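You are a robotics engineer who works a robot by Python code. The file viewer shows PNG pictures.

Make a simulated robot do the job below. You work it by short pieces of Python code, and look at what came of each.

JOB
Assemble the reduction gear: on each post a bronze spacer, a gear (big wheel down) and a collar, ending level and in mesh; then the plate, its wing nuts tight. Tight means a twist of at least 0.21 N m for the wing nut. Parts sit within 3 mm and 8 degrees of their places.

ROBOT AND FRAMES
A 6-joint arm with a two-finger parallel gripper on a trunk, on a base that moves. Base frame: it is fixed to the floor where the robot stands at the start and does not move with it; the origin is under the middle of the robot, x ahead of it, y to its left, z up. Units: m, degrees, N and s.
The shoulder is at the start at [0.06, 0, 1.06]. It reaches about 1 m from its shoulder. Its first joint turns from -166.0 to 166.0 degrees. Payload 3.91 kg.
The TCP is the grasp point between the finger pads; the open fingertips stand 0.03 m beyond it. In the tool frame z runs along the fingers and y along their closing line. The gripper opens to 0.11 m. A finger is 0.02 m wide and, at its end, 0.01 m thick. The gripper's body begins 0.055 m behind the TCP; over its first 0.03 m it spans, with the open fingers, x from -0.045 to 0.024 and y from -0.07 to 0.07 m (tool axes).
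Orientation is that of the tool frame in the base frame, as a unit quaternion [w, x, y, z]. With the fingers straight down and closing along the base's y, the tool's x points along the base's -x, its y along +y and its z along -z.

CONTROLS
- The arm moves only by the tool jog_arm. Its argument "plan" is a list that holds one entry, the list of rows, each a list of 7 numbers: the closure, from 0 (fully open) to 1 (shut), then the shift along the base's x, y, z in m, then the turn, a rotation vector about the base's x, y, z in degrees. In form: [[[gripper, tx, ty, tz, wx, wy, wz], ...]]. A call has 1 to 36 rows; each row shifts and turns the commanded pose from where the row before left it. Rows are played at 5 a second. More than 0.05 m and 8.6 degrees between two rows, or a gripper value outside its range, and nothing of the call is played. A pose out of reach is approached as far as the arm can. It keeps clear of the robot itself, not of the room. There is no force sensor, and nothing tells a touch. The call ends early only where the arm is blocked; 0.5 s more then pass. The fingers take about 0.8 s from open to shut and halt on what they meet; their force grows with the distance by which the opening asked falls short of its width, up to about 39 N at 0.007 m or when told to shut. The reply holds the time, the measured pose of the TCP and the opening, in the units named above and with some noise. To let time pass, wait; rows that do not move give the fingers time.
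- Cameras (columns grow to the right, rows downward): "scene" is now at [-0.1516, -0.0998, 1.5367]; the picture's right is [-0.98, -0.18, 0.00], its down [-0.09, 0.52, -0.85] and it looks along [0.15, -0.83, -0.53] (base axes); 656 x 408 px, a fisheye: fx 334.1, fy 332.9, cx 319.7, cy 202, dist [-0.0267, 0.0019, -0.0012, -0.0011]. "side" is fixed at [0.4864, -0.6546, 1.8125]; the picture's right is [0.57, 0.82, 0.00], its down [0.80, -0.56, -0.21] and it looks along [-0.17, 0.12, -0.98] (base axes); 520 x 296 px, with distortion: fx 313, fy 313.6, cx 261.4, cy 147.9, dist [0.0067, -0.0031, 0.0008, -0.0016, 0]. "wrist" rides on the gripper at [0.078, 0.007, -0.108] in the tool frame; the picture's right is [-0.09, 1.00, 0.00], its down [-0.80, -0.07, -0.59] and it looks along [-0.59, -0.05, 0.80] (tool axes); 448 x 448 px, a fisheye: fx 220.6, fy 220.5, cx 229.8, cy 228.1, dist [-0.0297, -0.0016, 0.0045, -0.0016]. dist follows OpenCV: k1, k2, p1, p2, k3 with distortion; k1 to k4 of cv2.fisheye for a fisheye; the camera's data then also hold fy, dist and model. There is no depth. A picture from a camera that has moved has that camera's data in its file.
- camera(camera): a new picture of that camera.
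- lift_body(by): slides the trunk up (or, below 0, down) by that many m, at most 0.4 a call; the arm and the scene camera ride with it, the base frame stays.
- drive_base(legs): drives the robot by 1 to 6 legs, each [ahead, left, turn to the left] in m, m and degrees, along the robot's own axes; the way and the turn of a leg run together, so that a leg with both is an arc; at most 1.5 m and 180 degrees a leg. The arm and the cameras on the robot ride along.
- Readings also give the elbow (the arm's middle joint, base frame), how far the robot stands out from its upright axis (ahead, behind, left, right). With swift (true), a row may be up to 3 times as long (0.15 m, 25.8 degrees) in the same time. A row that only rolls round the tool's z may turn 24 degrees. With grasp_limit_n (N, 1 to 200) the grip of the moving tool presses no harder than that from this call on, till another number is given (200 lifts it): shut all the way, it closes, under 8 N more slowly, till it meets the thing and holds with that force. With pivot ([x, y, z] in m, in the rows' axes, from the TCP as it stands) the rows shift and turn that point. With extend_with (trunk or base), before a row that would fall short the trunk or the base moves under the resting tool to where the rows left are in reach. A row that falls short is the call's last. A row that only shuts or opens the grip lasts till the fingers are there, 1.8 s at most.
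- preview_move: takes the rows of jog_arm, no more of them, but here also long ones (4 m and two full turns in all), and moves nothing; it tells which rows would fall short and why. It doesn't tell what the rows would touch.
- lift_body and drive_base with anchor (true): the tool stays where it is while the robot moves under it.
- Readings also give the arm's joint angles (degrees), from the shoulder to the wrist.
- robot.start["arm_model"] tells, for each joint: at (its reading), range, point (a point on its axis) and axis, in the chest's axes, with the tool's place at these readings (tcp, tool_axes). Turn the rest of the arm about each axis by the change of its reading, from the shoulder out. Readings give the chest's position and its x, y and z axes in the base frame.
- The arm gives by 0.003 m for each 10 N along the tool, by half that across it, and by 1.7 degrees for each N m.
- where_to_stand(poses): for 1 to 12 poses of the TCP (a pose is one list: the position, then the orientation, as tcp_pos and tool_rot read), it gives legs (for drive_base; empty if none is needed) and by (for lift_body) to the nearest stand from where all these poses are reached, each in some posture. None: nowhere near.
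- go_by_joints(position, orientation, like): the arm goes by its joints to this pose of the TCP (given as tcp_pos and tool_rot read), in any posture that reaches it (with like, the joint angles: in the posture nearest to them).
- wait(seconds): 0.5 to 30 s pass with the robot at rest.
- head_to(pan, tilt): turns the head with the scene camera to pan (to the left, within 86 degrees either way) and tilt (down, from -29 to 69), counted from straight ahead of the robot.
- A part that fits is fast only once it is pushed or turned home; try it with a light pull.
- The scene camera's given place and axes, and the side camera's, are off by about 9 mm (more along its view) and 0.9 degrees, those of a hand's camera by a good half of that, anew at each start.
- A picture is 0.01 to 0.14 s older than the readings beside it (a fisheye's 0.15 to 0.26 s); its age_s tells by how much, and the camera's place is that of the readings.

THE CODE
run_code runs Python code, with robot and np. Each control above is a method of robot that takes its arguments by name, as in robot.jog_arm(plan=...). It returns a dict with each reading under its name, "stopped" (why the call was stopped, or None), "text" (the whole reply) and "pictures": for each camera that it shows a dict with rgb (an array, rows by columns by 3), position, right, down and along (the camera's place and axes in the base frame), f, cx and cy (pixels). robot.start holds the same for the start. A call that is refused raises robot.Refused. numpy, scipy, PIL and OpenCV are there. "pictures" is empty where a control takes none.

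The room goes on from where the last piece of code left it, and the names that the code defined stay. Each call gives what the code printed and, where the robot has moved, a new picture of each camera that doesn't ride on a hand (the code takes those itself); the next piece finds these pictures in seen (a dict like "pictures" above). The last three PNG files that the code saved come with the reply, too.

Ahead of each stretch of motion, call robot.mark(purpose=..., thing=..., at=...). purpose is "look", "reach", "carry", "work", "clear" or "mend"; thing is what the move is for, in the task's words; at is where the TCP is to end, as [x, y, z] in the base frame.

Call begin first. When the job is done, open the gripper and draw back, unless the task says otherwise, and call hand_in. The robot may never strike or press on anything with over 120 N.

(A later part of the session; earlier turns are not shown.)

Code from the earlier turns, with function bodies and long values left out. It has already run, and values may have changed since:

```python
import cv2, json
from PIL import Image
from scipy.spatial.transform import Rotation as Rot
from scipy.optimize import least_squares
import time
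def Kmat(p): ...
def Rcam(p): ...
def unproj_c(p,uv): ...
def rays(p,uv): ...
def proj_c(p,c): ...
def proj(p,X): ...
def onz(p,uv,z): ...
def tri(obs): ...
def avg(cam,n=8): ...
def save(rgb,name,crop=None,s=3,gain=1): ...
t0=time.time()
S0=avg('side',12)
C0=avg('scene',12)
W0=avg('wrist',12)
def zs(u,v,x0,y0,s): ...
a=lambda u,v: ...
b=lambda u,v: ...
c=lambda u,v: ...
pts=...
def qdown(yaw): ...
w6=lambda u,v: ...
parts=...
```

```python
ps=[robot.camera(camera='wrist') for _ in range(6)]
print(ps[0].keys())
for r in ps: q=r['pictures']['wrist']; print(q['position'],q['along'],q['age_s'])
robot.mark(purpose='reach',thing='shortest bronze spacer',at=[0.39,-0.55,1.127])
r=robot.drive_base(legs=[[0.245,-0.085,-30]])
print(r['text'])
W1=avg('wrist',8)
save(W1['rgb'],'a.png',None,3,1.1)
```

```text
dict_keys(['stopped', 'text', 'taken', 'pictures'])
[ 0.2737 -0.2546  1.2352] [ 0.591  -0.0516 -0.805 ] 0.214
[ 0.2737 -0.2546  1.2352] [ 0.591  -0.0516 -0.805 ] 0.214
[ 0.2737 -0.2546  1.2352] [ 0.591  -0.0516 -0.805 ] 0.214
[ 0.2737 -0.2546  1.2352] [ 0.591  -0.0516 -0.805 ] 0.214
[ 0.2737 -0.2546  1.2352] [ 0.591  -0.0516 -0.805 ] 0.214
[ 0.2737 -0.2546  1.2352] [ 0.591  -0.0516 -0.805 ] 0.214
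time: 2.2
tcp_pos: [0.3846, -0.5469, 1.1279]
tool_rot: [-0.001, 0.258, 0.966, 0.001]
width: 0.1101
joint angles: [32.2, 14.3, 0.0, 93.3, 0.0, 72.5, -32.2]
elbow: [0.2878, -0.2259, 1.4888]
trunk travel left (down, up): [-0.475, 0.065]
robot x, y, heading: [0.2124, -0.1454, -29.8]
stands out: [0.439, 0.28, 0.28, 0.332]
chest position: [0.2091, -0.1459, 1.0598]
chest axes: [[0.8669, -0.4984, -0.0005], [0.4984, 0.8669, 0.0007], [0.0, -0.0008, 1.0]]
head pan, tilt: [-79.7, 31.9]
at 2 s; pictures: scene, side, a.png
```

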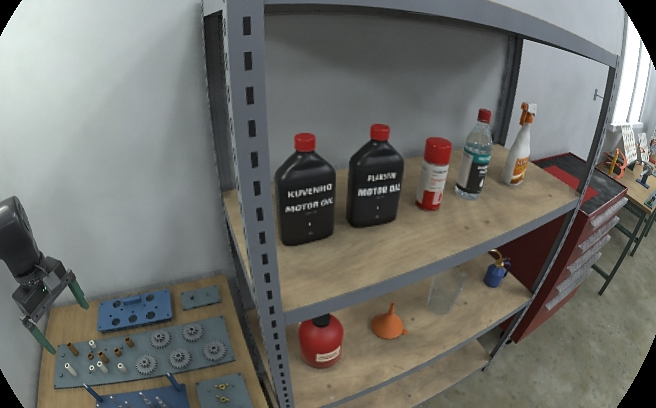

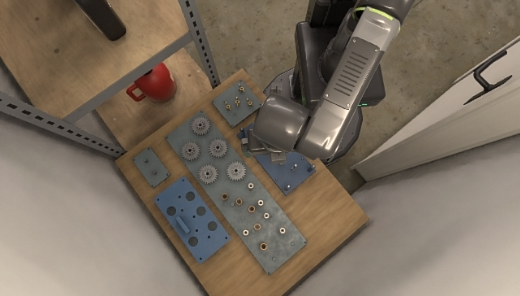

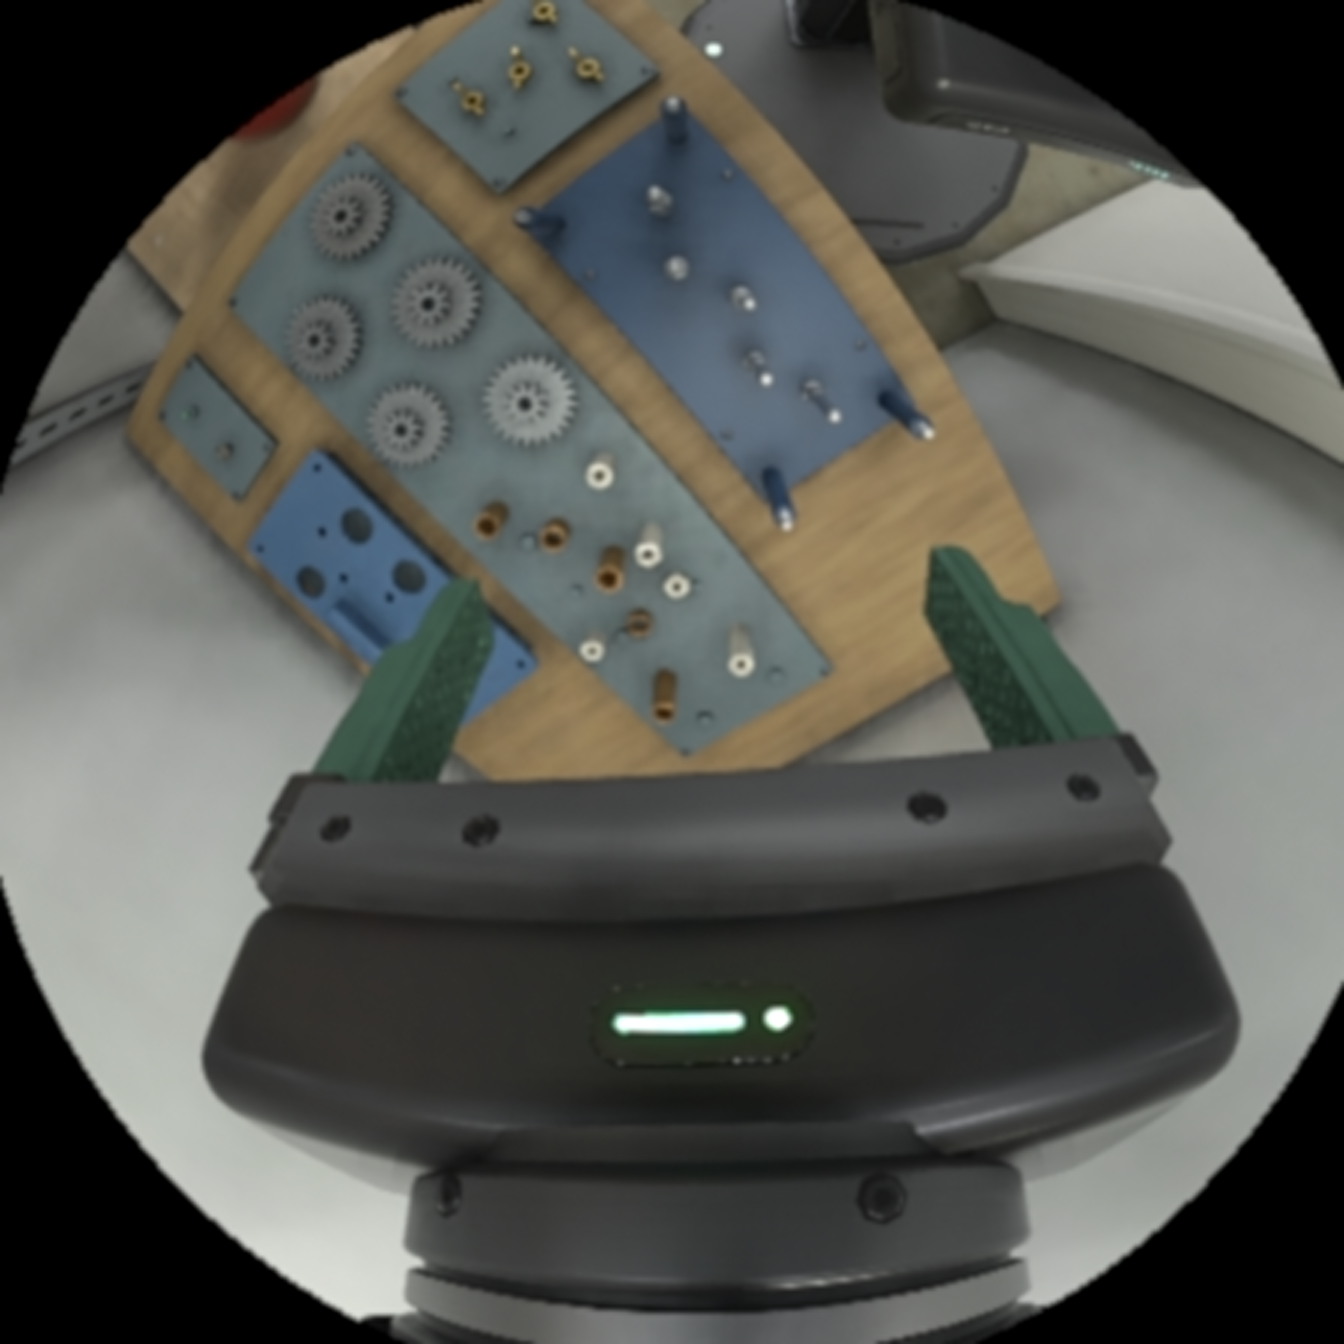

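```python
R0=Rot.from_quat([0,1,0,0])
def Rq(q): return Rot.from_quat([q[1],q[2],q[3],q[0]])
def Ryaw(y): return Rot.from_euler('z',y,degrees=True)*R0
def yaw_of(R):
    x=R.as_matrix()[:,0]; return np.degrees(np.arctan2(-x[1],-x[0]))
def tilt_of(R):
    return (R*Ryaw(yaw_of(R)).inv()).as_rotvec(degrees=True)
last=r
CMD={'p':np.array(r['tcp_pos']),'R':Ryaw(-29.9),'g':0.0}
LOG=[]
def gw(w): return float(np.clip(1-w/0.11,0,1))
def rep(r):
    R=Rq(r['tool_rot'])
    print('t %.1f'%r['time'],'tcp',np.array(r['tcp_pos']),'err(mm)',np.round((np.array(r['tcp_pos'])-CMD['p'])*1e3,1),'yaw %.2f'%yaw_of(R),'rot err',np.round((R*CMD['R'].inv()).as_rotvec(degrees=True),2),'w',r['width'],'J',r['joint angles'],'stopped',r['stopped'])
def mkrows(wps,start=None):
    # wps: list of (pos, R or yaw, closure, max step m, [max turn deg])
    s=dict(start or CMD); rows=[]
    for wp in wps:
        p=np.array(wp[0],float) if wp[0] is not None else s['p']
        R=s['R'] if wp[1] is None else (wp[1] if isinstance(wp[1],Rot) else Ryaw(wp[1]))
        g=s['g'] if wp[2] is None else wp[2]
        st=wp[3] if len(wp)>3 else 0.04; tr=wp[4] if len(wp)>4 else 8.0
        d=p-s['p']; w=(R*s['R'].inv()).as_rotvec(degrees=True)
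        n=max(1,int(np.ceil(np.linalg.norm(d)/st-1e-6)),int(np.ceil(np.linalg.norm(w)/tr-1e-6)))
        for i in range(n): rows.append([float(g)]+list(map(float,d/n))+list(map(float,w/n)))
        s={'p':p,'R':R,'g':g}
    return rows,s
def go(wps,quiet=False,**kw):
    global last
    rows,s=mkrows(wps)
    assert len(rows)<=36,len(rows)
    r=robot.jog_arm(plan=[rows],**kw); CMD.update(s); last=r
    LOG.append((dict(CMD),{k:v for k,v in r.items() if k!='pictures'}))
    if not quiet or r['stopped']: rep(r)
    return r
VIEWS={}
def look(name,n=6):
    p=avg('wrist',n); p['tcp']=np.array(last['tcp_pos']); p['q']=last['tool_rot']; p['cmd']=dict(CMD); p['width']=last['width']; VIEWS[name]=p; return p
W1['tcp']=np.array(r['tcp_pos']); W1['q']=r['tool_rot']; W1['cmd']=dict(CMD); W1['width']=0.11; VIEWS['w1']=W1
W0['tcp']=np.array(robot.start['tcp_pos']); W0['q']=robot.start['tool_rot']; W0['cmd']={'p':W0['tcp'],'R':Ryaw(0),'g':0}; W0['width']=0.11; VIEWS['w0']=W0
h=robot.head_to(pan=-28,tilt=55); last=h; rep(h)
robot.mark(purpose='reach',thing='shortest bronze spacer',at=[0.506,-0.687,0.84])
r=go([([0.44,-0.61,1.01],-45,gw(0.06),0.04)])
print(r['text'],list(r['pictures'].keys()))
W2=look('w2'); save(W2['rgb'],'a.png',(0,0,448,300),4,1.1)
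C2=avg('scene',6); save(C2['rgb'],'b.png',(130,60,530,360),4,1.2)
```

```text
t 3.8 tcp [ 0.3846 -0.5469  1.1281] err(mm) [0.  0.  0.2] yaw -29.91 rot err [ 0.11 -0.03 -0.01] w 0.1101 J [32.2, 14.3, 0.0, 93.3, 0.0, 72.5, -32.2] stopped None
t 5.7 tcp [ 0.4395 -0.6095  1.0096] err(mm) [-0.5  0.5 -0.4] yaw -44.77 rot err [-0.04 -0.11  0.23] w 0.0599 J [30.0, 32.1, 0.0, 90.4, 0.1, 57.3, -15.2] stopped None
time: 5.7
tcp_pos: [0.4395, -0.6095, 1.0096]
tool_rot: [0.001, 0.381, 0.925, 0.0]
width: 0.0599
joint angles: [30.0, 32.1, 0.0, 90.4, 0.1, 57.3, -15.2]
elbow: [0.3546, -0.3365, 1.4512]
joints allow a turn about the tool's z of: [180.0, -150.0]
trunk travel left (down, up): [-0.475, 0.065]
robot x, y, heading: [0.2125, -0.1455, -29.8]
stands out: [0.519, 0.28, 0.28, 0.349]
chest position: [0.2094, -0.1462, 1.0598]
chest axes: [[0.8669, -0.4984, -0.0007], [0.4984, 0.8669, 0.0008], [0.0002, -0.0011, 1.0]]
head pan, tilt: [-28.0, 55.0] []
at 6 s; pictures: scene, side, a.png, b.png
```

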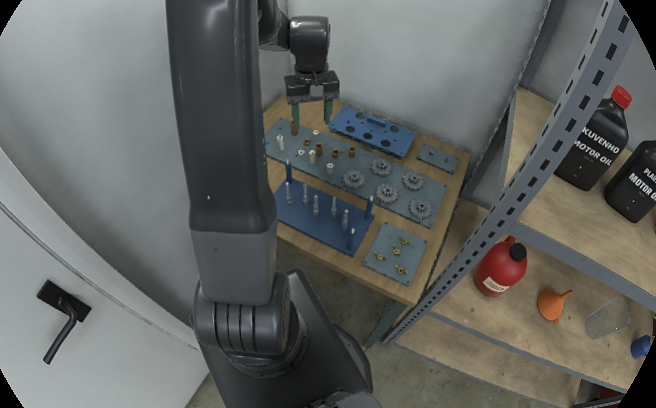

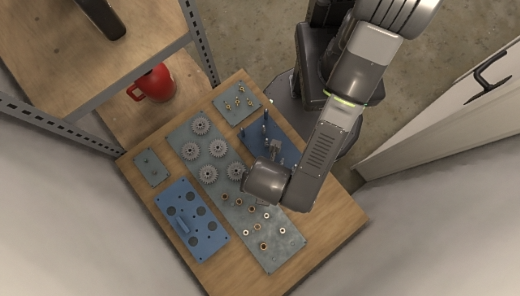

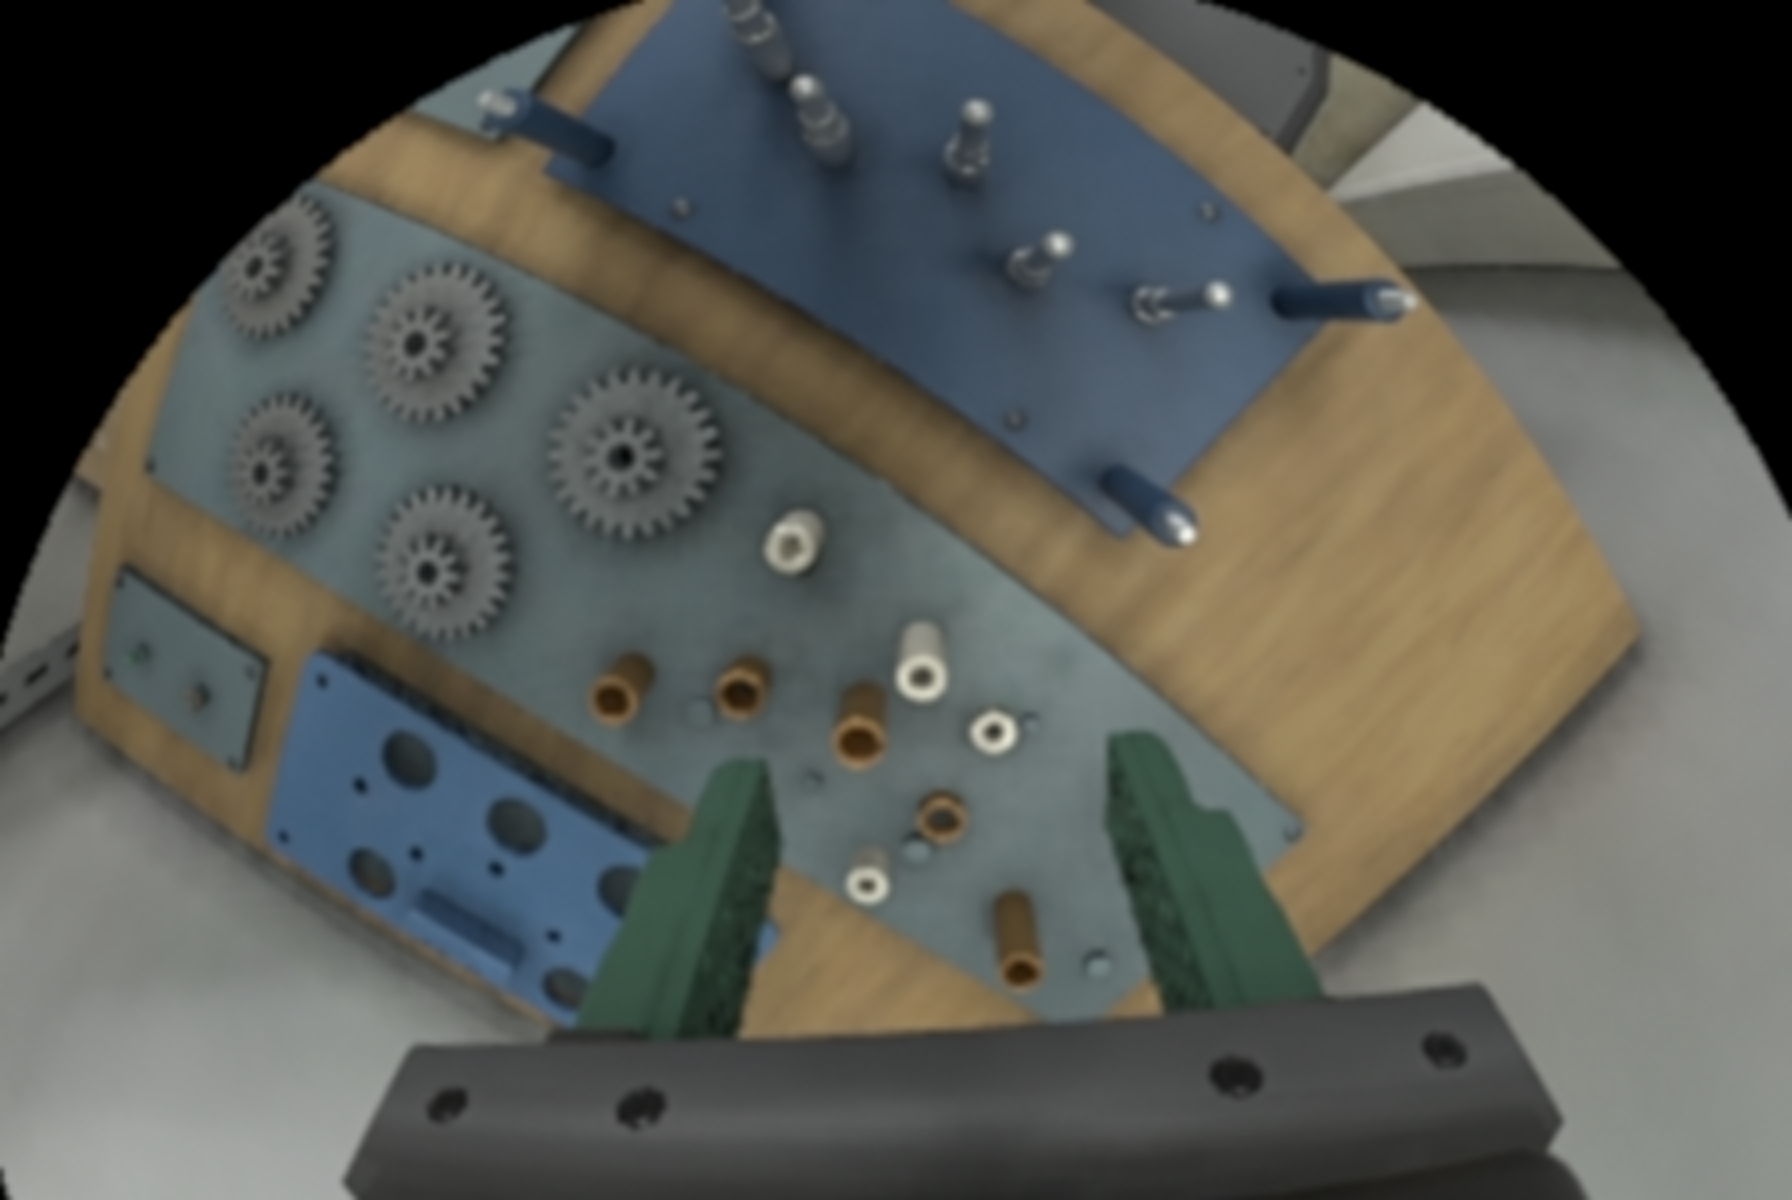

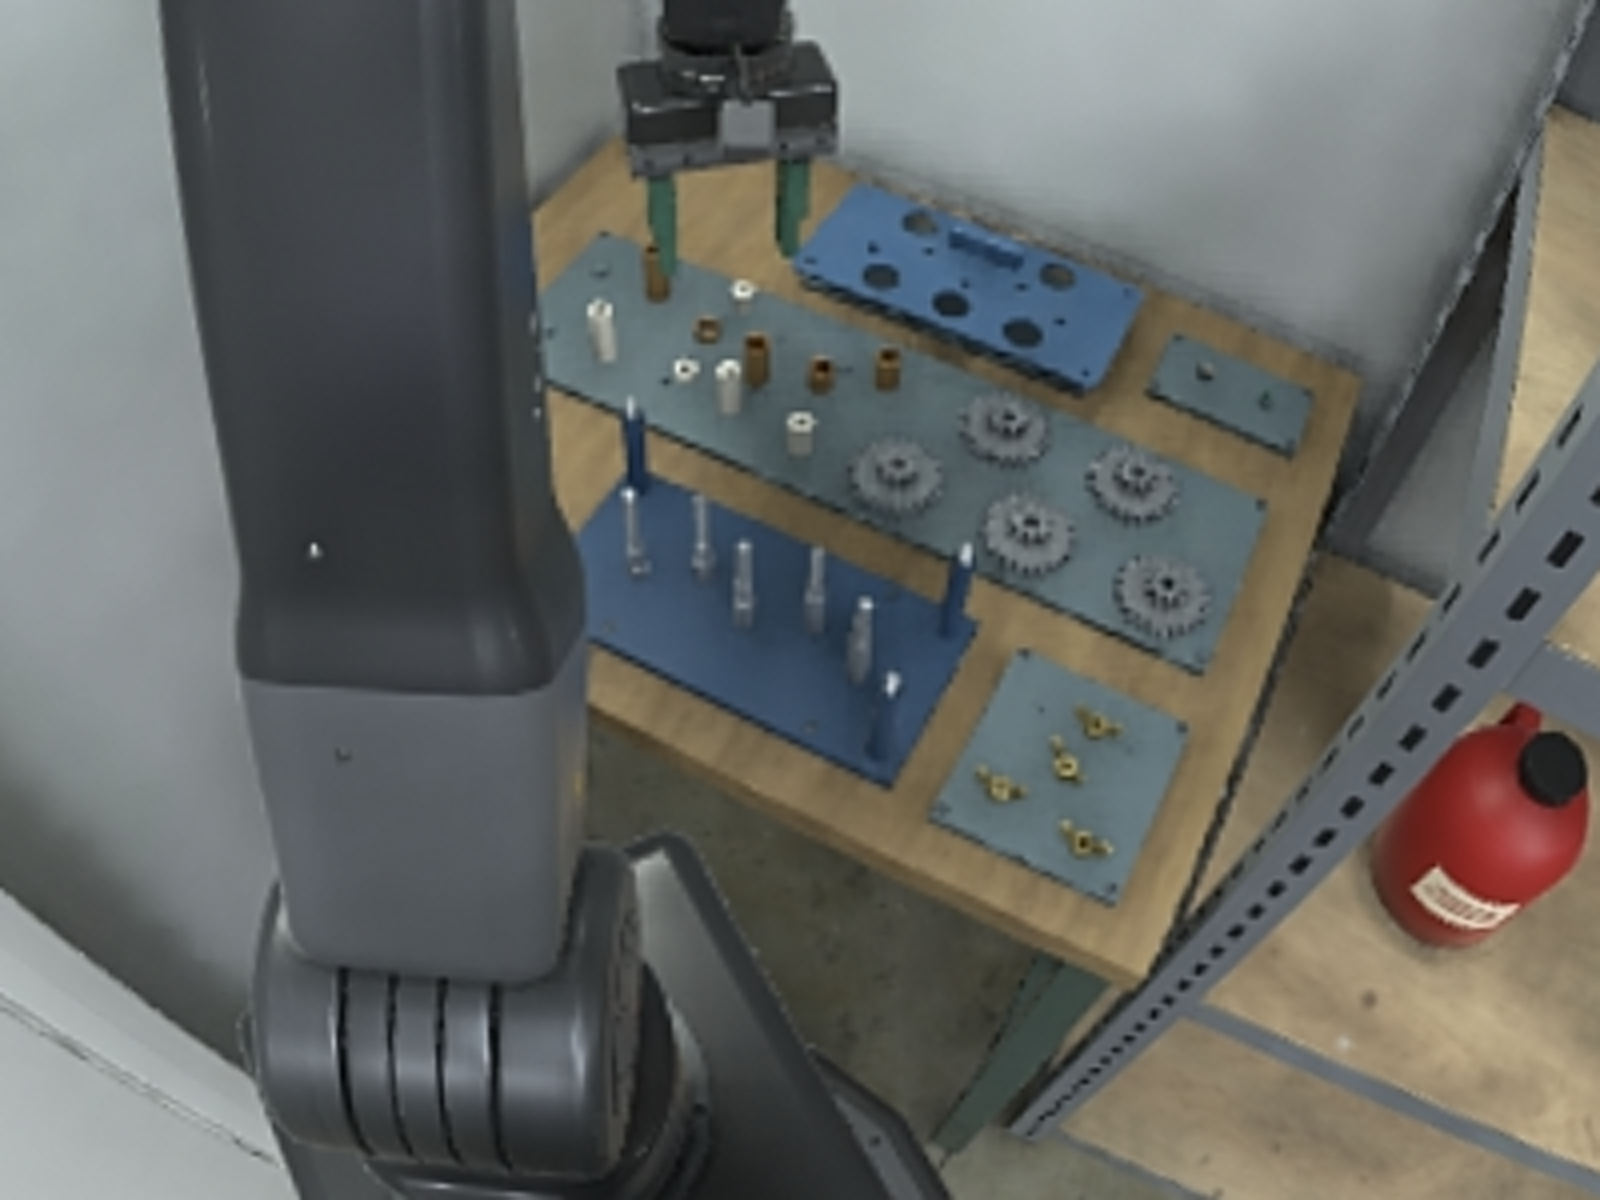

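```python
w3=lambda u,v: zs(u,v,0,0,3); w4=lambda u,v: zs(u,v,0,0,4); c4=lambda u,v: zs(u,v,130,60,4)
VIEWS['s0']=S0; VIEWS['c0']=C0; VIEWS['c2']=C2
OBS={}
def ob(v,f,d):
    for k,uv in d.items(): OBS[(v,k)]=np.array(f(*uv))
ob('w1',w3,dict(g1=(341,215),g2=(428,303),g3=(526,403),g4=(314,340),g5=(402,429),sp_a=(487,525),sp_b=(553,538),sp_c=(608,578),sp_d=(638,623),sp_e=(664,712),co_a=(599,475),co_b=(648,553),co_c=(676,586),co_d=(592,650),co_e=(741,664),
 p1=(654,193),p2=(677,268),p3=(749,302),p4=(766,379),p5=(834,415),hA=(317,467),hB=(261,548),h1=(322,531),h2=(344,578),h3=(390,597),hC=(521,664),t1=(352,151),t2=(234,301),t3=(824,671),t4=(686,751),
 b1=(728,173),b2=(590,274),b3=(861,345),b4=(727,435),n1=(544,11),n2=(588,68),n3=(519,71),n4=(472,100),nt1=(401,93),nt2=(497,183),nt3=(646,72)))
ob('w2',w4,dict(g1=(255,266),g2=(415,344),g3=(622,456),g4=(261,472),g5=(427,572),sp_a=(613,701),sp_b=(740,692),sp_c=(859,742),sp_d=(942,817),sp_e=(1020,970),co_a=(790,547),co_b=(921,677),co_c=(994,732),co_d=(867,885),
 p2=(804,86),p3=(977,112),p4=(1058,244),p5=(1218,294),hA=(322,681),hB=(283,836),h1=(360,785),h2=(416,854),h3=(496,869),h4=(554,936),t2=(151,466),t3=(1291,831),b2=(682,208),b3=(1209,211),b4=(1016,420)))
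ob('w0',w6,dict(g1=(303,421),g2=(349,632),g3=(415,847),g4=(216,604),g5=(272,802),sp_a=(330,998),sp_b=(408,1053),sp_c=(447,1150),sp_d=(497,1223),sp_e=(487,1365),co_a=(468,1002),co_b=(500,1145),co_c=(551,1197),co_d=(427,1235),co_e=(590,1357),
 p1=(572,647),p2=(560,778),p3=(639,874),p4=(636,996),p5=(717,1088),hA=(173,792),h1=(155,886),h3=(209,1025),hC=(340,1207),b1=(808,583),b3=(906,946),n1=(699,158),n2=(696,304),n3=(610,270),n4=(531,298),nt1=(470,222),nt2=(513,464),nt3=(781,341)))
ob('s0',a,dict(g1=(500,375),g2=(589,487),g3=(680,603),g4=(450,501),g5=(538,618),sp_a=(623,733),sp_b=(695,758),sp_c=(758,795),sp_d=(787,884),sp_e=(817,982),co_a=(754,679),co_b=(803,764),co_c=(832,828),co_d=(729,912),co_e=(912,902),
 p1=(818,381),p2=(833,446),p3=(897,477),p4=(914,545),p5=(979,577),hA=(416,652),hB=(291,748),h1=(398,735),h2=(410,801),h3=(470,833),h4=(484,902),h5=(545,935),hC=(631,940),hD=(503,1044),t1=(508,308),t2=(333,438),t3=(1026,961),t4=(844,1117),
 b1=(877,381),b2=(748,481),b3=(1012,543),b4=(883,648),n1=(709,193),n2=(749,264),n3=(687,259),n4=(641,283),nt1=(566,258),nt2=(664,377),nt3=(801,273)))
ob('c2',c4,dict(g1=(1166,583),g2=(1031,523),g3=(898,464),g4=(1137,473),g5=(1009,417),sp_a=(889,357),sp_b=(822,368),sp_c=(756,344),sp_d=(707,326),co_a=(801,423),co_b=(728,370),co_c=(686,368),co_d=(743,290),co_e=(599,309),
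 p1=(866,604),p2=(818,551),p3=(744,545),p4=(699,497),p5=(629,494),hA=(1086,372),hB=(1129,294),h1=(1060,321),h2=(1021,287),h3=(965,284),h5=(873,247),hC=(811,260),t1=(1199,665),t2=(1260,504),t4=(604,236),b1=(811,726),b3=(610,625),n1=(1083,842),n2=(1001,788),n3=(1067,765),n4=(1098,722),nt1=(1182,727),nt2=(1025,654),nt3=(942,810)))
# nominal wrist mount from the pictures' data
def mount(p):
    Rt=Rq(p['q']).as_matrix(); return Rt.T@(p['position']-p['tcp']), Rt.T@Rcam(p)
for k in ('w0','w1','w2'):
    t,Rm=mount(VIEWS[k]); print(k,t,Rm.T.ravel())
T_NOM=np.mean([mount(VIEWS[k])[0] for k in ('w0','w1','w2')],0)
R_NOM=Rot.from_matrix([mount(VIEWS[k])[1] for k in ('w0','w1','w2')]).mean().as_matrix()
def setpose(p,pos,Rc):
    q=dict(p); q['position']=pos; q['right'],q['down'],q['along']=Rc.T; return q
def toolpose(p):
    Rt=Rcam(p)@R_NOM.T; return p['position']-Rt@T_NOM, Rt
def wcam(p,ext,d=np.zeros(6)):
    pt,Rt=toolpose(p); pt=pt+d[:3]; Rt=Rot.from_rotvec(d[3:]).as_matrix()@Rt
    return setpose(p,pt+Rt@(T_NOM+ext[:3]),Rt@Rot.from_rotvec(ext[3:]).as_matrix()@R_NOM)
def fcam(p,d): return setpose(p,p['position']+d[:3],Rot.from_rotvec(d[3:]).as_matrix()@Rcam(p))
def bundle():
    vs=sorted({v for v,k in OBS}); ks=sorted({k for v,k in OBS if sum(1 for (v2,k2) in OBS if k2==k)>=2})
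    X0=np.array([tri([(VIEWS[v],OBS[(v,k)]) for v in vs if (v,k) in OBS])[0] for k in ks])
    idx={v:[i for i,k in enumerate(ks) if (v,k) in OBS] for v in vs}; uv={v:np.array([OBS[(v,ks[i])] for i in idx[v]]) for v in vs}
    def unpack(x): 
        ext=x[:6]; D=x[6:6+6*len(vs)].reshape(-1,6); X=x[6+6*len(vs):].reshape(-1,3)
        return ext,D,X,{v:(wcam(VIEWS[v],ext,D[i]) if v[0]=='w' else fcam(VIEWS[v],D[i])) for i,v in enumerate(vs)}
    def f(x):
        ext,D,X,cams=unpack(x); res=[ext/np.r_[[.004]*3,[np.radians(.5)]*3]]
        for i,v in enumerate(vs):
            res.append(D[i]/(np.r_[[.0004 if v!='w0' else .001]*3,[np.radians(.1)]*3] if v[0]=='w' else np.r_[[.009]*3,[np.radians(.9)]*3]))
            res.append((proj(cams[v],X[idx[v]])-uv[v]).ravel()/0.25)
        return np.concatenate(res)
    s=least_squares(f,np.r_[np.zeros(6+6*len(vs)),X0.ravel()],loss='soft_l1',f_scale=2,x_scale=1e-3)
    ext,D,X,cams=unpack(s.x); cov=np.linalg.inv(s.jac.T@s.jac)
    print('ext',ext[:3]*1e3,np.degrees(ext[3:]),'sd',np.sqrt(np.diag(cov))[:3]*1e3,np.degrees(np.sqrt(np.diag(cov))[3:6]))
    for i,v in enumerate(vs):
        e=proj(cams[v],X[idx[v]])-uv[v]; print(v,np.round(D[i,:3]*1e3,2),np.round(np.degrees(D[i,3:]),2),'rms',e.std().round(2),[ks[idx[v][j]] for j in np.where(np.abs(e).max(1)>0.7)[0]])
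    return ext,dict(zip(ks,X)),cams
EXT,PT,CAMS=bundle()
for k in PT: print(k,PT[k])
```

```text
w0 [ 0.0781  0.0079 -0.1079] [-0.0884  0.9961 -0.0032 -0.8018 -0.0731 -0.5931 -0.5911 -0.0499  0.8051]
w1 [ 0.0768  0.0071 -0.1075] [-0.0881  0.9961 -0.0004 -0.7994 -0.071  -0.5966 -0.5943 -0.0522  0.8026]
w2 [ 0.0787  0.0069 -0.1083] [-0.0875  0.9962 -0.0001 -0.8016 -0.0705 -0.5937 -0.5914 -0.0519  0.8047]
ext [ 1.7496 -1.6144 -2.378 ] [ 0.428  -0.1384 -0.8427] sd [2.3487 2.4056 3.712 ] [0.1669 0.1963 0.3275]
c2 [ 5.16 -0.29 -3.29] [0.  0.7 1.1] rms 0.21 []
s0 [ -0.07  10.97 -10.38] [-0.25  0.    0.2 ] rms 0.12 []
w0 [ 0.61 -1.51  0.99] [-0.05 -0.06  0.03] rms 0.22 ['sp_e']
w1 [-0.19  0.8   0.27] [ 0.05  0.08 -0.02] rms 0.18 ['p2']
w2 [ 0.08 -0.45 -0.43] [-0.01 -0.04  0.02] rms 0.12 []
b1 [ 0.2772 -0.4498  0.8145]
b2 [ 0.2846 -0.5565  0.8108]
b3 [ 0.4154 -0.4409  0.8144]
b4 [ 0.4229 -0.5469  0.8175]
co_a [ 0.3944 -0.6255  0.8387]
co_b [ 0.4546 -0.6302  0.8476]
co_c [ 0.4957 -0.637   0.8211]
co_d [ 0.5007 -0.7162  0.8308]
co_e [ 0.5567 -0.6229  0.8571]
g1 [ 0.1392 -0.6502  0.8291]
g2 [ 0.2336 -0.6439  0.8291]
g3 [ 0.3283 -0.6367  0.8293]
g4 [ 0.1917 -0.7215  0.8297]
g5 [ 0.286  -0.7152  0.8294]
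h1 [ 0.297  -0.8251  0.8261]
h2 [ 0.336  -0.8398  0.8267]
h3 [ 0.3728 -0.8199  0.826 ]
h4 [ 0.4118 -0.8346  0.8265]
h5 [ 0.449  -0.8147  0.8263]
hA [ 0.2597 -0.7896  0.8256]
hB [ 0.2663 -0.8839  0.826 ]
hC [ 0.4804 -0.7736  0.8273]
n1 [ 0.1083 -0.4687  0.8178]
n2 [ 0.1649 -0.4744  0.8172]
n3 [ 0.1385 -0.5069  0.8181]
n4 [ 0.1355 -0.5409  0.8191]
nt1 [ 0.0884 -0.5717  0.8103]
nt2 [ 0.1951 -0.5644  0.811 ]
nt3 [ 0.1875 -0.4481  0.8099]
p1 [ 0.2738 -0.4952  0.8914]
p2 [ 0.3132 -0.51    0.8927]
p3 [ 0.3498 -0.4899  0.8925]
p4 [ 0.3891 -0.5048  0.8924]
p5 [ 0.4254 -0.4844  0.8922]
sp_a [ 0.377  -0.7101  0.837 ]
sp_b [ 0.4135 -0.6824  0.8284]
sp_c [ 0.4544 -0.663   0.8459]
sp_d [ 0.5067 -0.6785  0.8194]
sp_e [ 0.5623 -0.6942  0.8545]
t1 [ 0.0962 -0.6224  0.8074]
t2 [ 0.1078 -0.7629  0.8115]
t3 [ 0.6274 -0.5846  0.8111]
t4 [ 0.638  -0.7265  0.81  ]
at 6 s; pictures: none, as the robot has not moved
```

```python
ob('w2',w4,dict(u1=(698,713),u2=(815,778),u3=(916,851),u4=(1031,722),u5=(1098,966)))
ob('w1',w3,dict(u1=(528,542),u2=(577,589),u3=(620,640),u4=(698,582),u5=(705,718),u6=(777,676)))
ob('s0',a,dict(u1=(663,772),u2=(714,836),u3=(765,907),u5=(869,1044),u6=(963,969)))
ob('c2',c4,dict(u5=(600,268),u4=(665,379)))
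EXT,PT,CAMS=bundle()
for k in PT:
    if k[0]=='u': print(k,PT[k])
def rect(p,z,x0,x1,y0,y1,res=0.00025):
    xs=np.arange(x0,x1,res); ys=np.arange(y1,y0,-res); X,Y=np.meshgrid(xs,ys)
    uv=proj(p,np.c_[X.ravel(),Y.ravel(),np.full(X.size,z)]).reshape(X.shape+(2,)).astype(np.float32)
    return cv2.remap(p['rgb'].astype(np.float32),uv[...,0],uv[...,1],cv2.INTER_CUBIC)
save(rect(CAMS['w2'],0.811,0.34,0.64,-0.77,-0.58,0.0002),'a.png',None,1,1.3)
save(W2['rgb'],'b.png',(130,160,350,280),7,1.5)
```

```text
ext [ 1.966  -1.6367 -2.4421] [ 0.4344 -0.138  -0.8507] sd [2.3536 2.4085 3.7234] [0.165  0.196  0.3282]
c2 [ 5.27 -0.37 -3.48] [-0.01  0.71  1.11] rms 0.2 []
s0 [ -0.58  11.39 -10.58] [-0.26 -0.01  0.21] rms 0.13 []
w0 [ 0.65 -1.53  0.93] [-0.04 -0.06  0.03] rms 0.22 ['sp_e']
w1 [-0.21  0.79  0.29] [ 0.06  0.07 -0.03] rms 0.21 ['p2']
w2 [ 0.09 -0.44 -0.43] [-0.01 -0.03  0.02] rms 0.14 []
u1 [ 0.407  -0.7037  0.8187]
u2 [ 0.4586 -0.6991  0.8159]
u3 [ 0.5101 -0.6977  0.8186]
u4 [ 0.5064 -0.6264  0.8122]
u5 [ 0.6119 -0.6894  0.8174]
u6 [ 0.6088 -0.6188  0.8143]
at 6 s; pictures: a.png, b.png
```

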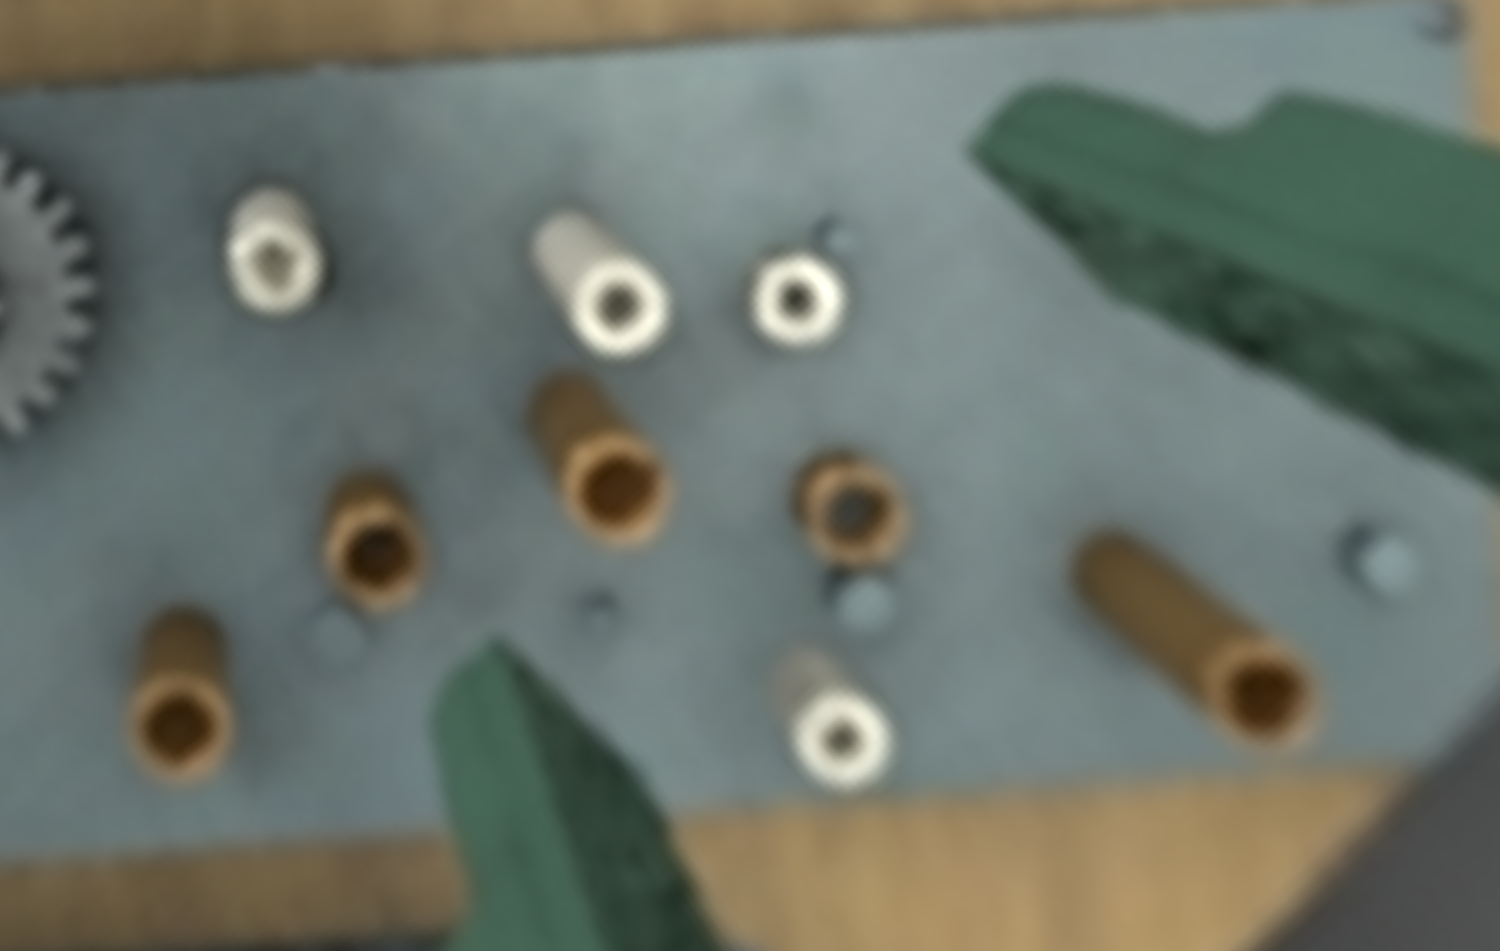

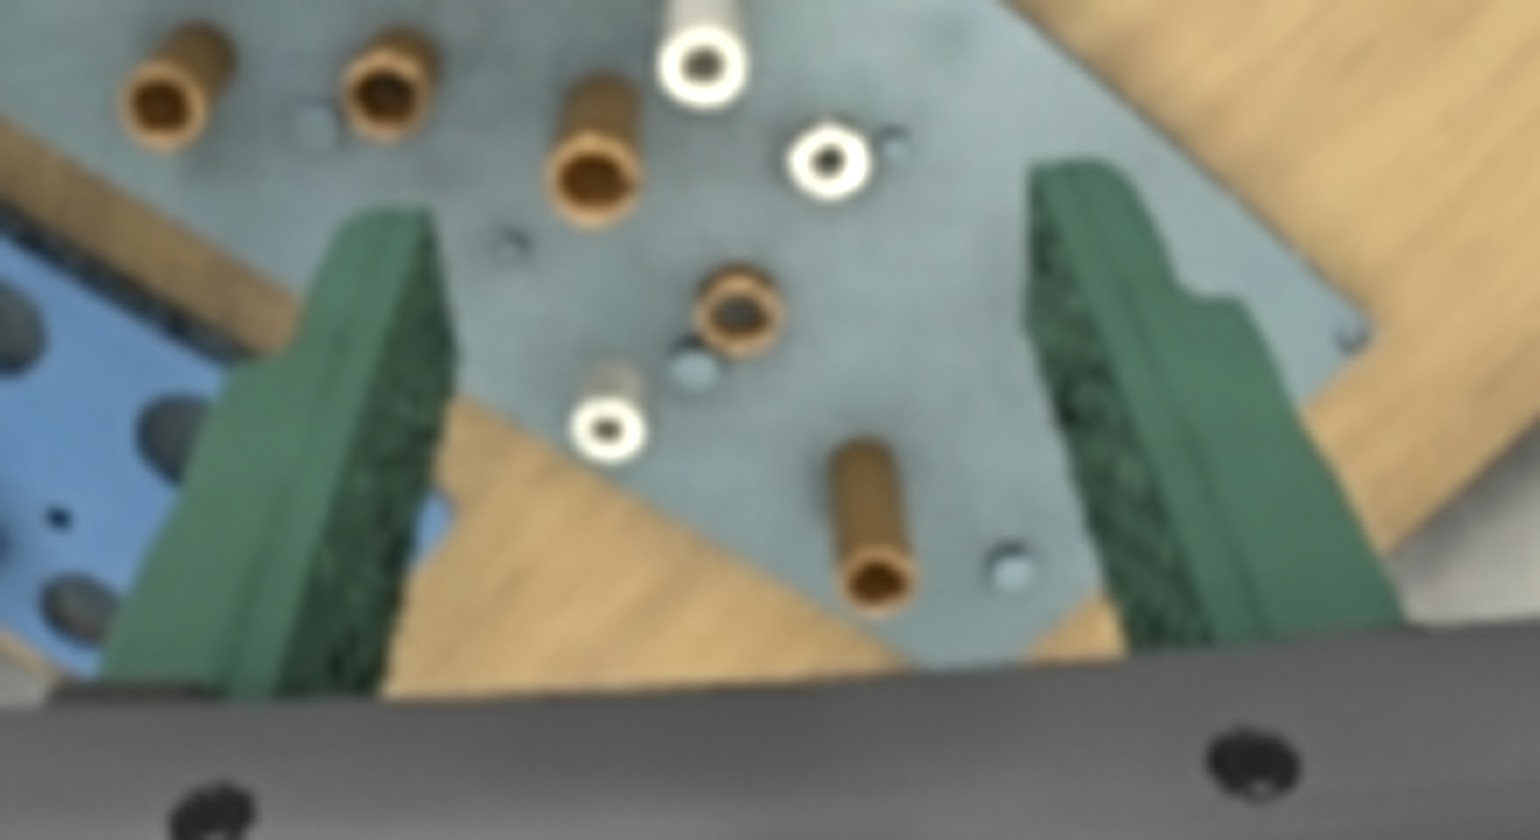

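```python
r=go([([0.5067,-0.6785,0.905],-80,gw(0.032),0.03)])
W3=look('w3'); save(W3['rgb'],'a.png',(0,0,448,300),4,1.1)
print(mount(W3), W3['position'])
C3=avg('scene',4); save(C3['rgb'],'b.png',(230,60,430,210),7,1.2)
```

```text
t 7.1 tcp [ 0.5081 -0.68    0.9057] err(mm) [ 1.4 -1.5  0.7] yaw -80.18 rot err [ 0.4   0.12 -0.18] w 0.0318 J [27.4, 50.8, 0.0, 76.6, 0.1, 52.8, 22.9] stopped None
(array([ 0.0788,  0.0075, -0.1072]), array([[-0.0885, -0.8008, -0.5923],
       [ 0.9961, -0.07  , -0.0541],
       [ 0.0019, -0.5948,  0.8039]])) [ 0.5023 -0.6018  1.0135]
at 7 s; pictures: scene, side, a.png, b.png
```

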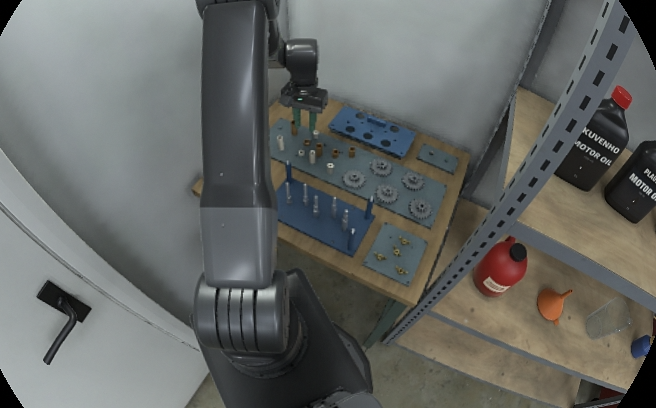

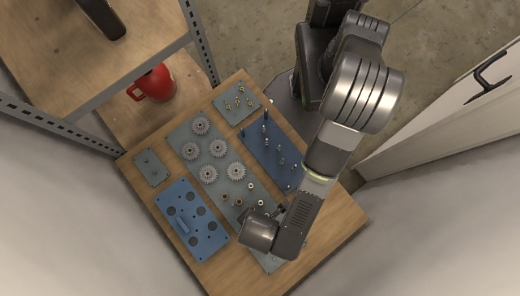

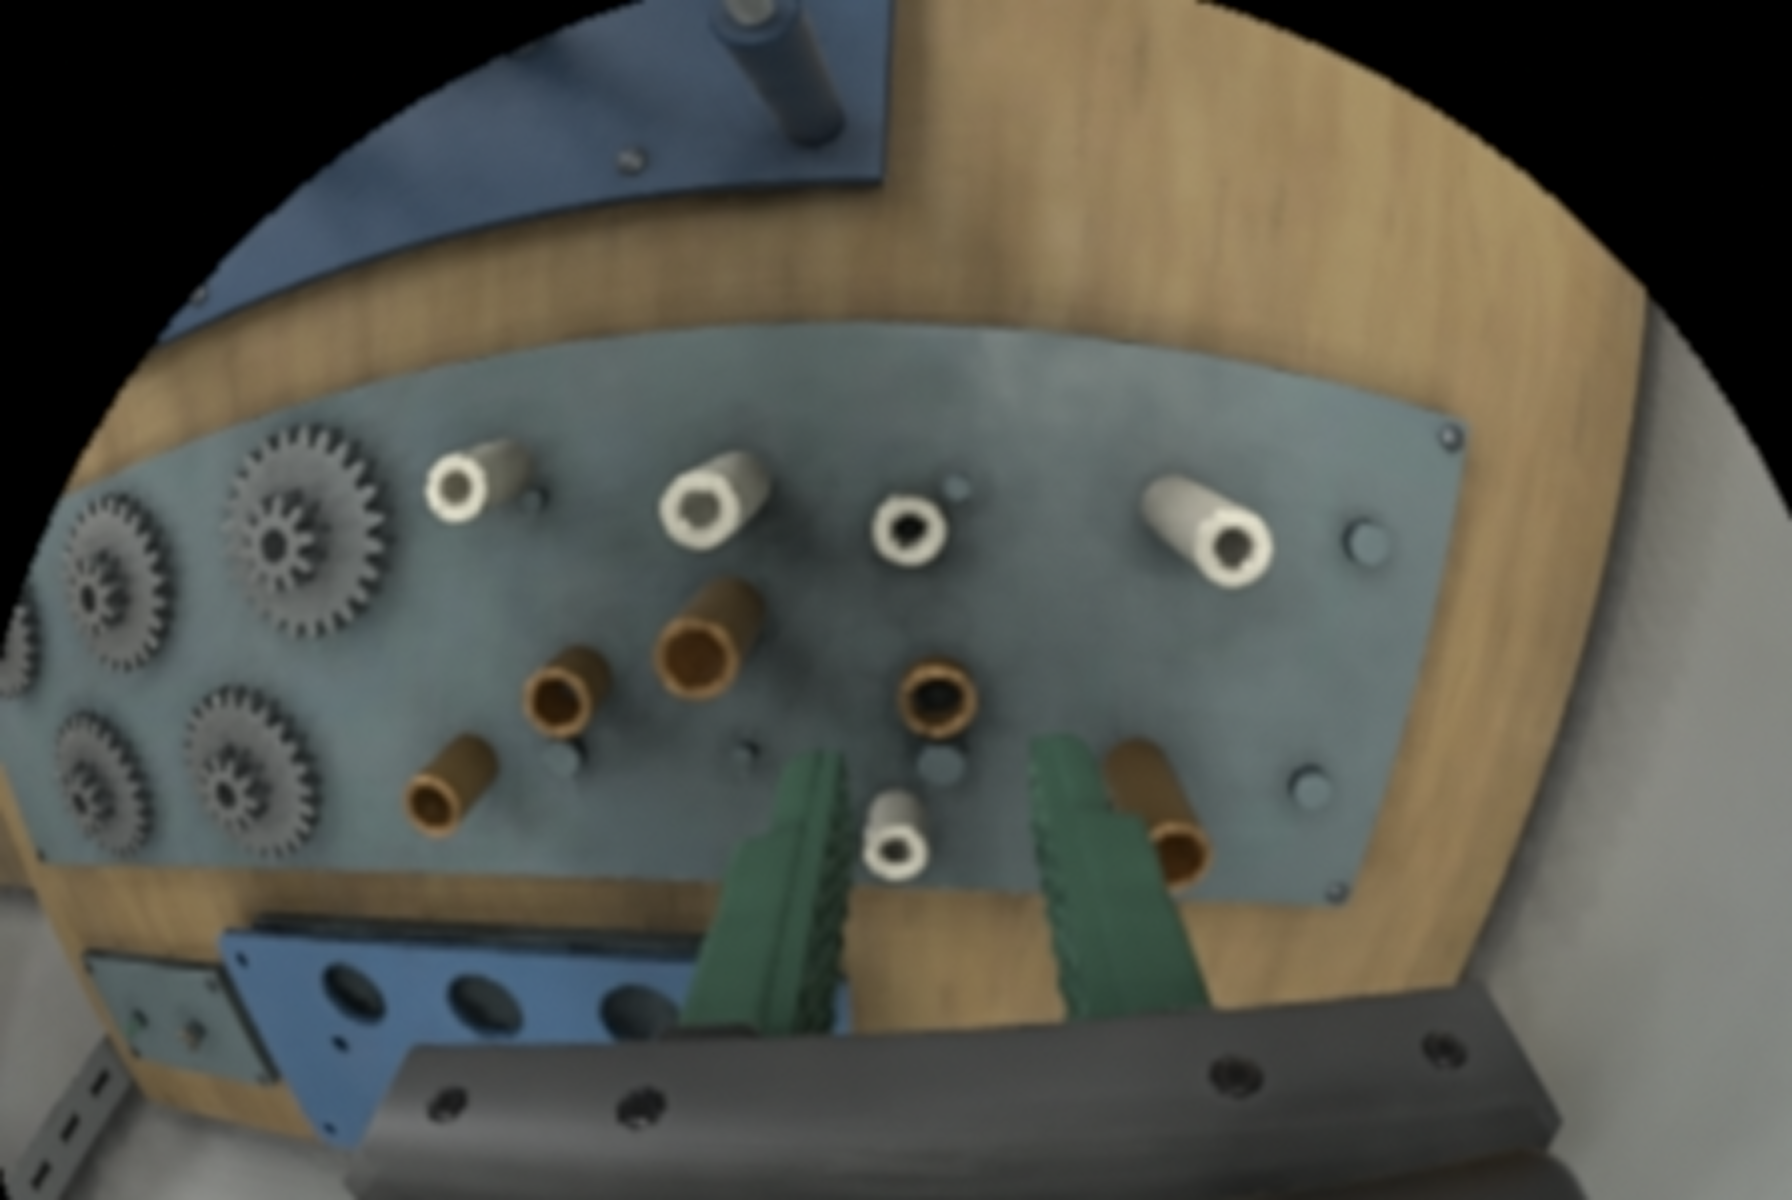

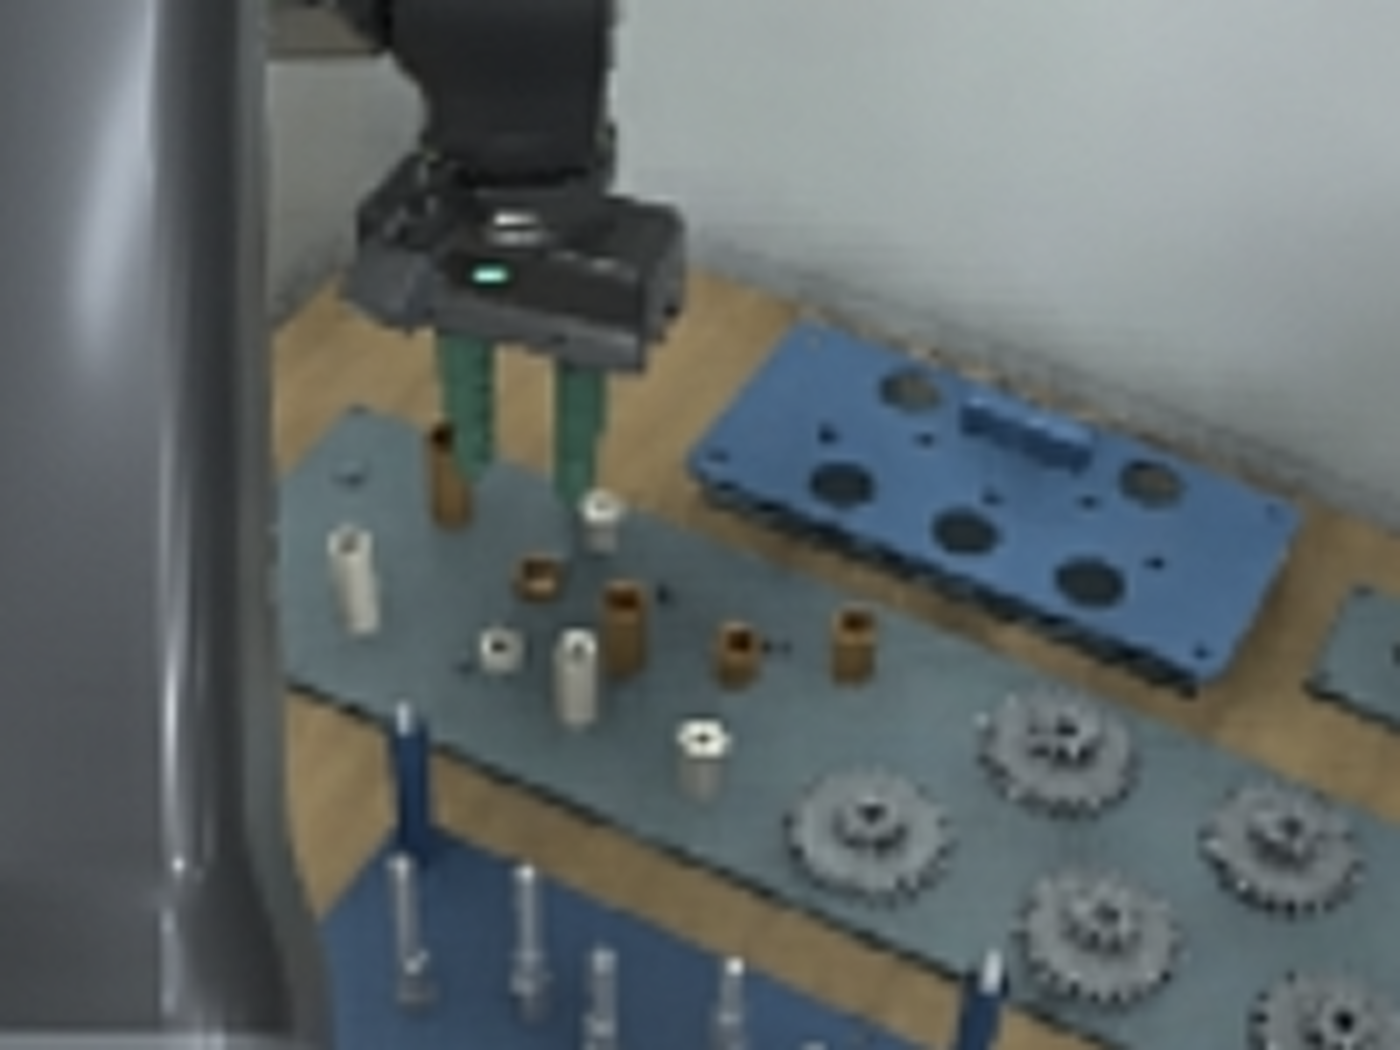

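```python
for i in range(3):
    r=robot.wait(seconds=0.5); last=r; rep(r); q=robot.camera(camera='wrist')['pictures']['wrist']
    q['tcp']=np.array(r['tcp_pos']); q['q']=r['tool_rot']; print(q['position'],mount(q)[0],mount(q)[1].T.ravel(), 'shift',cv2.phaseCorrelate(W3['rgb'][60:230,60:400,1].astype(np.float64),q['rgb'][60:230,60:400,1].astype(np.float64))[0])
ob('w3',w4,dict(g2=(89,598),g3=(274,545),g4=(80,800),g5=(227,794),sp_a=(430,804),sp_b=(557,702),sp_c=(695,659),sp_d=(938,700),sp_e=(1181,853),co_a=(455,487),co_b=(699,509),co_c=(909,529),co_d=(895,850),co_e=(1234,546),
 hA=(242,960),hB=(329,1129),h1=(340,1044),t3=(1451,437),t4=(1336,893),b4=(632,160),u1=(563,763),u3=(941,766),u4=(957,489),u5=(1310,790),u6=(1368,543)))
EXT,PT,CAMS=bundle()
for k in PT:
    if k[0] in 'sct' or k[0]=='u': print(k,PT[k])
```

```text
t 7.6 tcp [ 0.5081 -0.68    0.9057] err(mm) [ 1.4 -1.5  0.7] yaw -80.18 rot err [ 0.32  0.03 -0.18] w 0.0318 J [27.4, 50.8, 0.0, 76.7, 0.1, 52.7, 22.8] stopped None
[ 0.5016 -0.6022  1.0138] [ 0.0784  0.0069 -0.1077] [-0.0867  0.9962  0.0015 -0.8011 -0.0688 -0.5945 -0.5922 -0.0528  0.8041] shift (-1.2728530869704002, -0.21156372220183073)
t 8.1 tcp [ 0.5081 -0.6799  0.9058] err(mm) [ 1.4 -1.4  0.8] yaw -80.18 rot err [ 0.32  0.03 -0.18] w 0.0318 J [27.4, 50.8, 0.0, 76.7, 0.1, 52.7, 22.7] stopped None
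[ 0.5015 -0.6022  1.0138] [ 0.0783  0.0068 -0.1076] [-0.0864  0.9963  0.0015 -0.8011 -0.0686 -0.5946 -0.5922 -0.0525  0.804 ] shift (-1.2638738448526112, -0.2204153523026946)
t 8.6 tcp [ 0.5081 -0.68    0.9058] err(mm) [ 1.4 -1.5  0.8] yaw -80.18 rot err [ 0.32  0.03 -0.18] w 0.0318 J [27.4, 50.8, 0.0, 76.7, 0.1, 52.7, 22.7] stopped None
[ 0.5015 -0.6022  1.0138] [ 0.0784  0.0068 -0.1076] [-0.0864  0.9963  0.0015 -0.8011 -0.0686 -0.5946 -0.5922 -0.0525  0.804 ] shift (-1.2525781721361398, -0.202330238704576)
ext [-1.4016 -2.7145 -1.1448] [ 0.6057 -0.0759 -0.4859] sd [1.2877 1.337  3.4936] [0.1339 0.1329 0.2286]
c2 [ 8.65  2.93 -2.82] [-0.13  0.82  0.65] rms 0.21 []
s0 [ 2.12  7.15 -5.46] [-0.38  0.04 -0.26] rms 0.16 ['sp_e']
w0 [ 0.37 -0.34  0.49] [ 0.03 -0.02 -0.02] rms 0.23 ['sp_e']
w1 [-0.45  0.75  0.26] [ 0.04  0.07 -0.11] rms 0.24 ['p2', 'u4']
w2 [ 0.44 -1.28 -1.51] [-0.06 -0.11 -0.06] rms 0.19 []
w3 [-0.07  0.17  0.47] [0.05 0.09 0.58] rms 0.2 ['sp_e']
co_a [ 0.3952 -0.6307  0.8336]
co_b [ 0.4559 -0.6359  0.8425]
co_c [ 0.4975 -0.643   0.8157]
co_d [ 0.5019 -0.7231  0.8252]
co_e [ 0.5595 -0.6293  0.8517]
sp_a [ 0.3767 -0.715   0.8335]
sp_b [ 0.414  -0.6886  0.8232]
sp_c [ 0.4553 -0.6689  0.8415]
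sp_d [ 0.5086 -0.6856  0.8131]
sp_e [ 0.5663 -0.7022  0.8473]
t1 [ 0.0942 -0.6252  0.8028]
t2 [ 0.1047 -0.7672  0.8071]
t3 [ 0.631  -0.5912  0.805 ]
t4 [ 0.6406 -0.7349  0.8039]
u1 [ 0.408  -0.7123  0.8099]
u2 [ 0.4597 -0.7059  0.8101]
u3 [ 0.5117 -0.7045  0.8123]
u4 [ 0.5077 -0.633   0.8074]
u5 [ 0.6145 -0.6976  0.8113]
u6 [ 0.6124 -0.6265  0.8072]
at 9 s; pictures: scene, side
```

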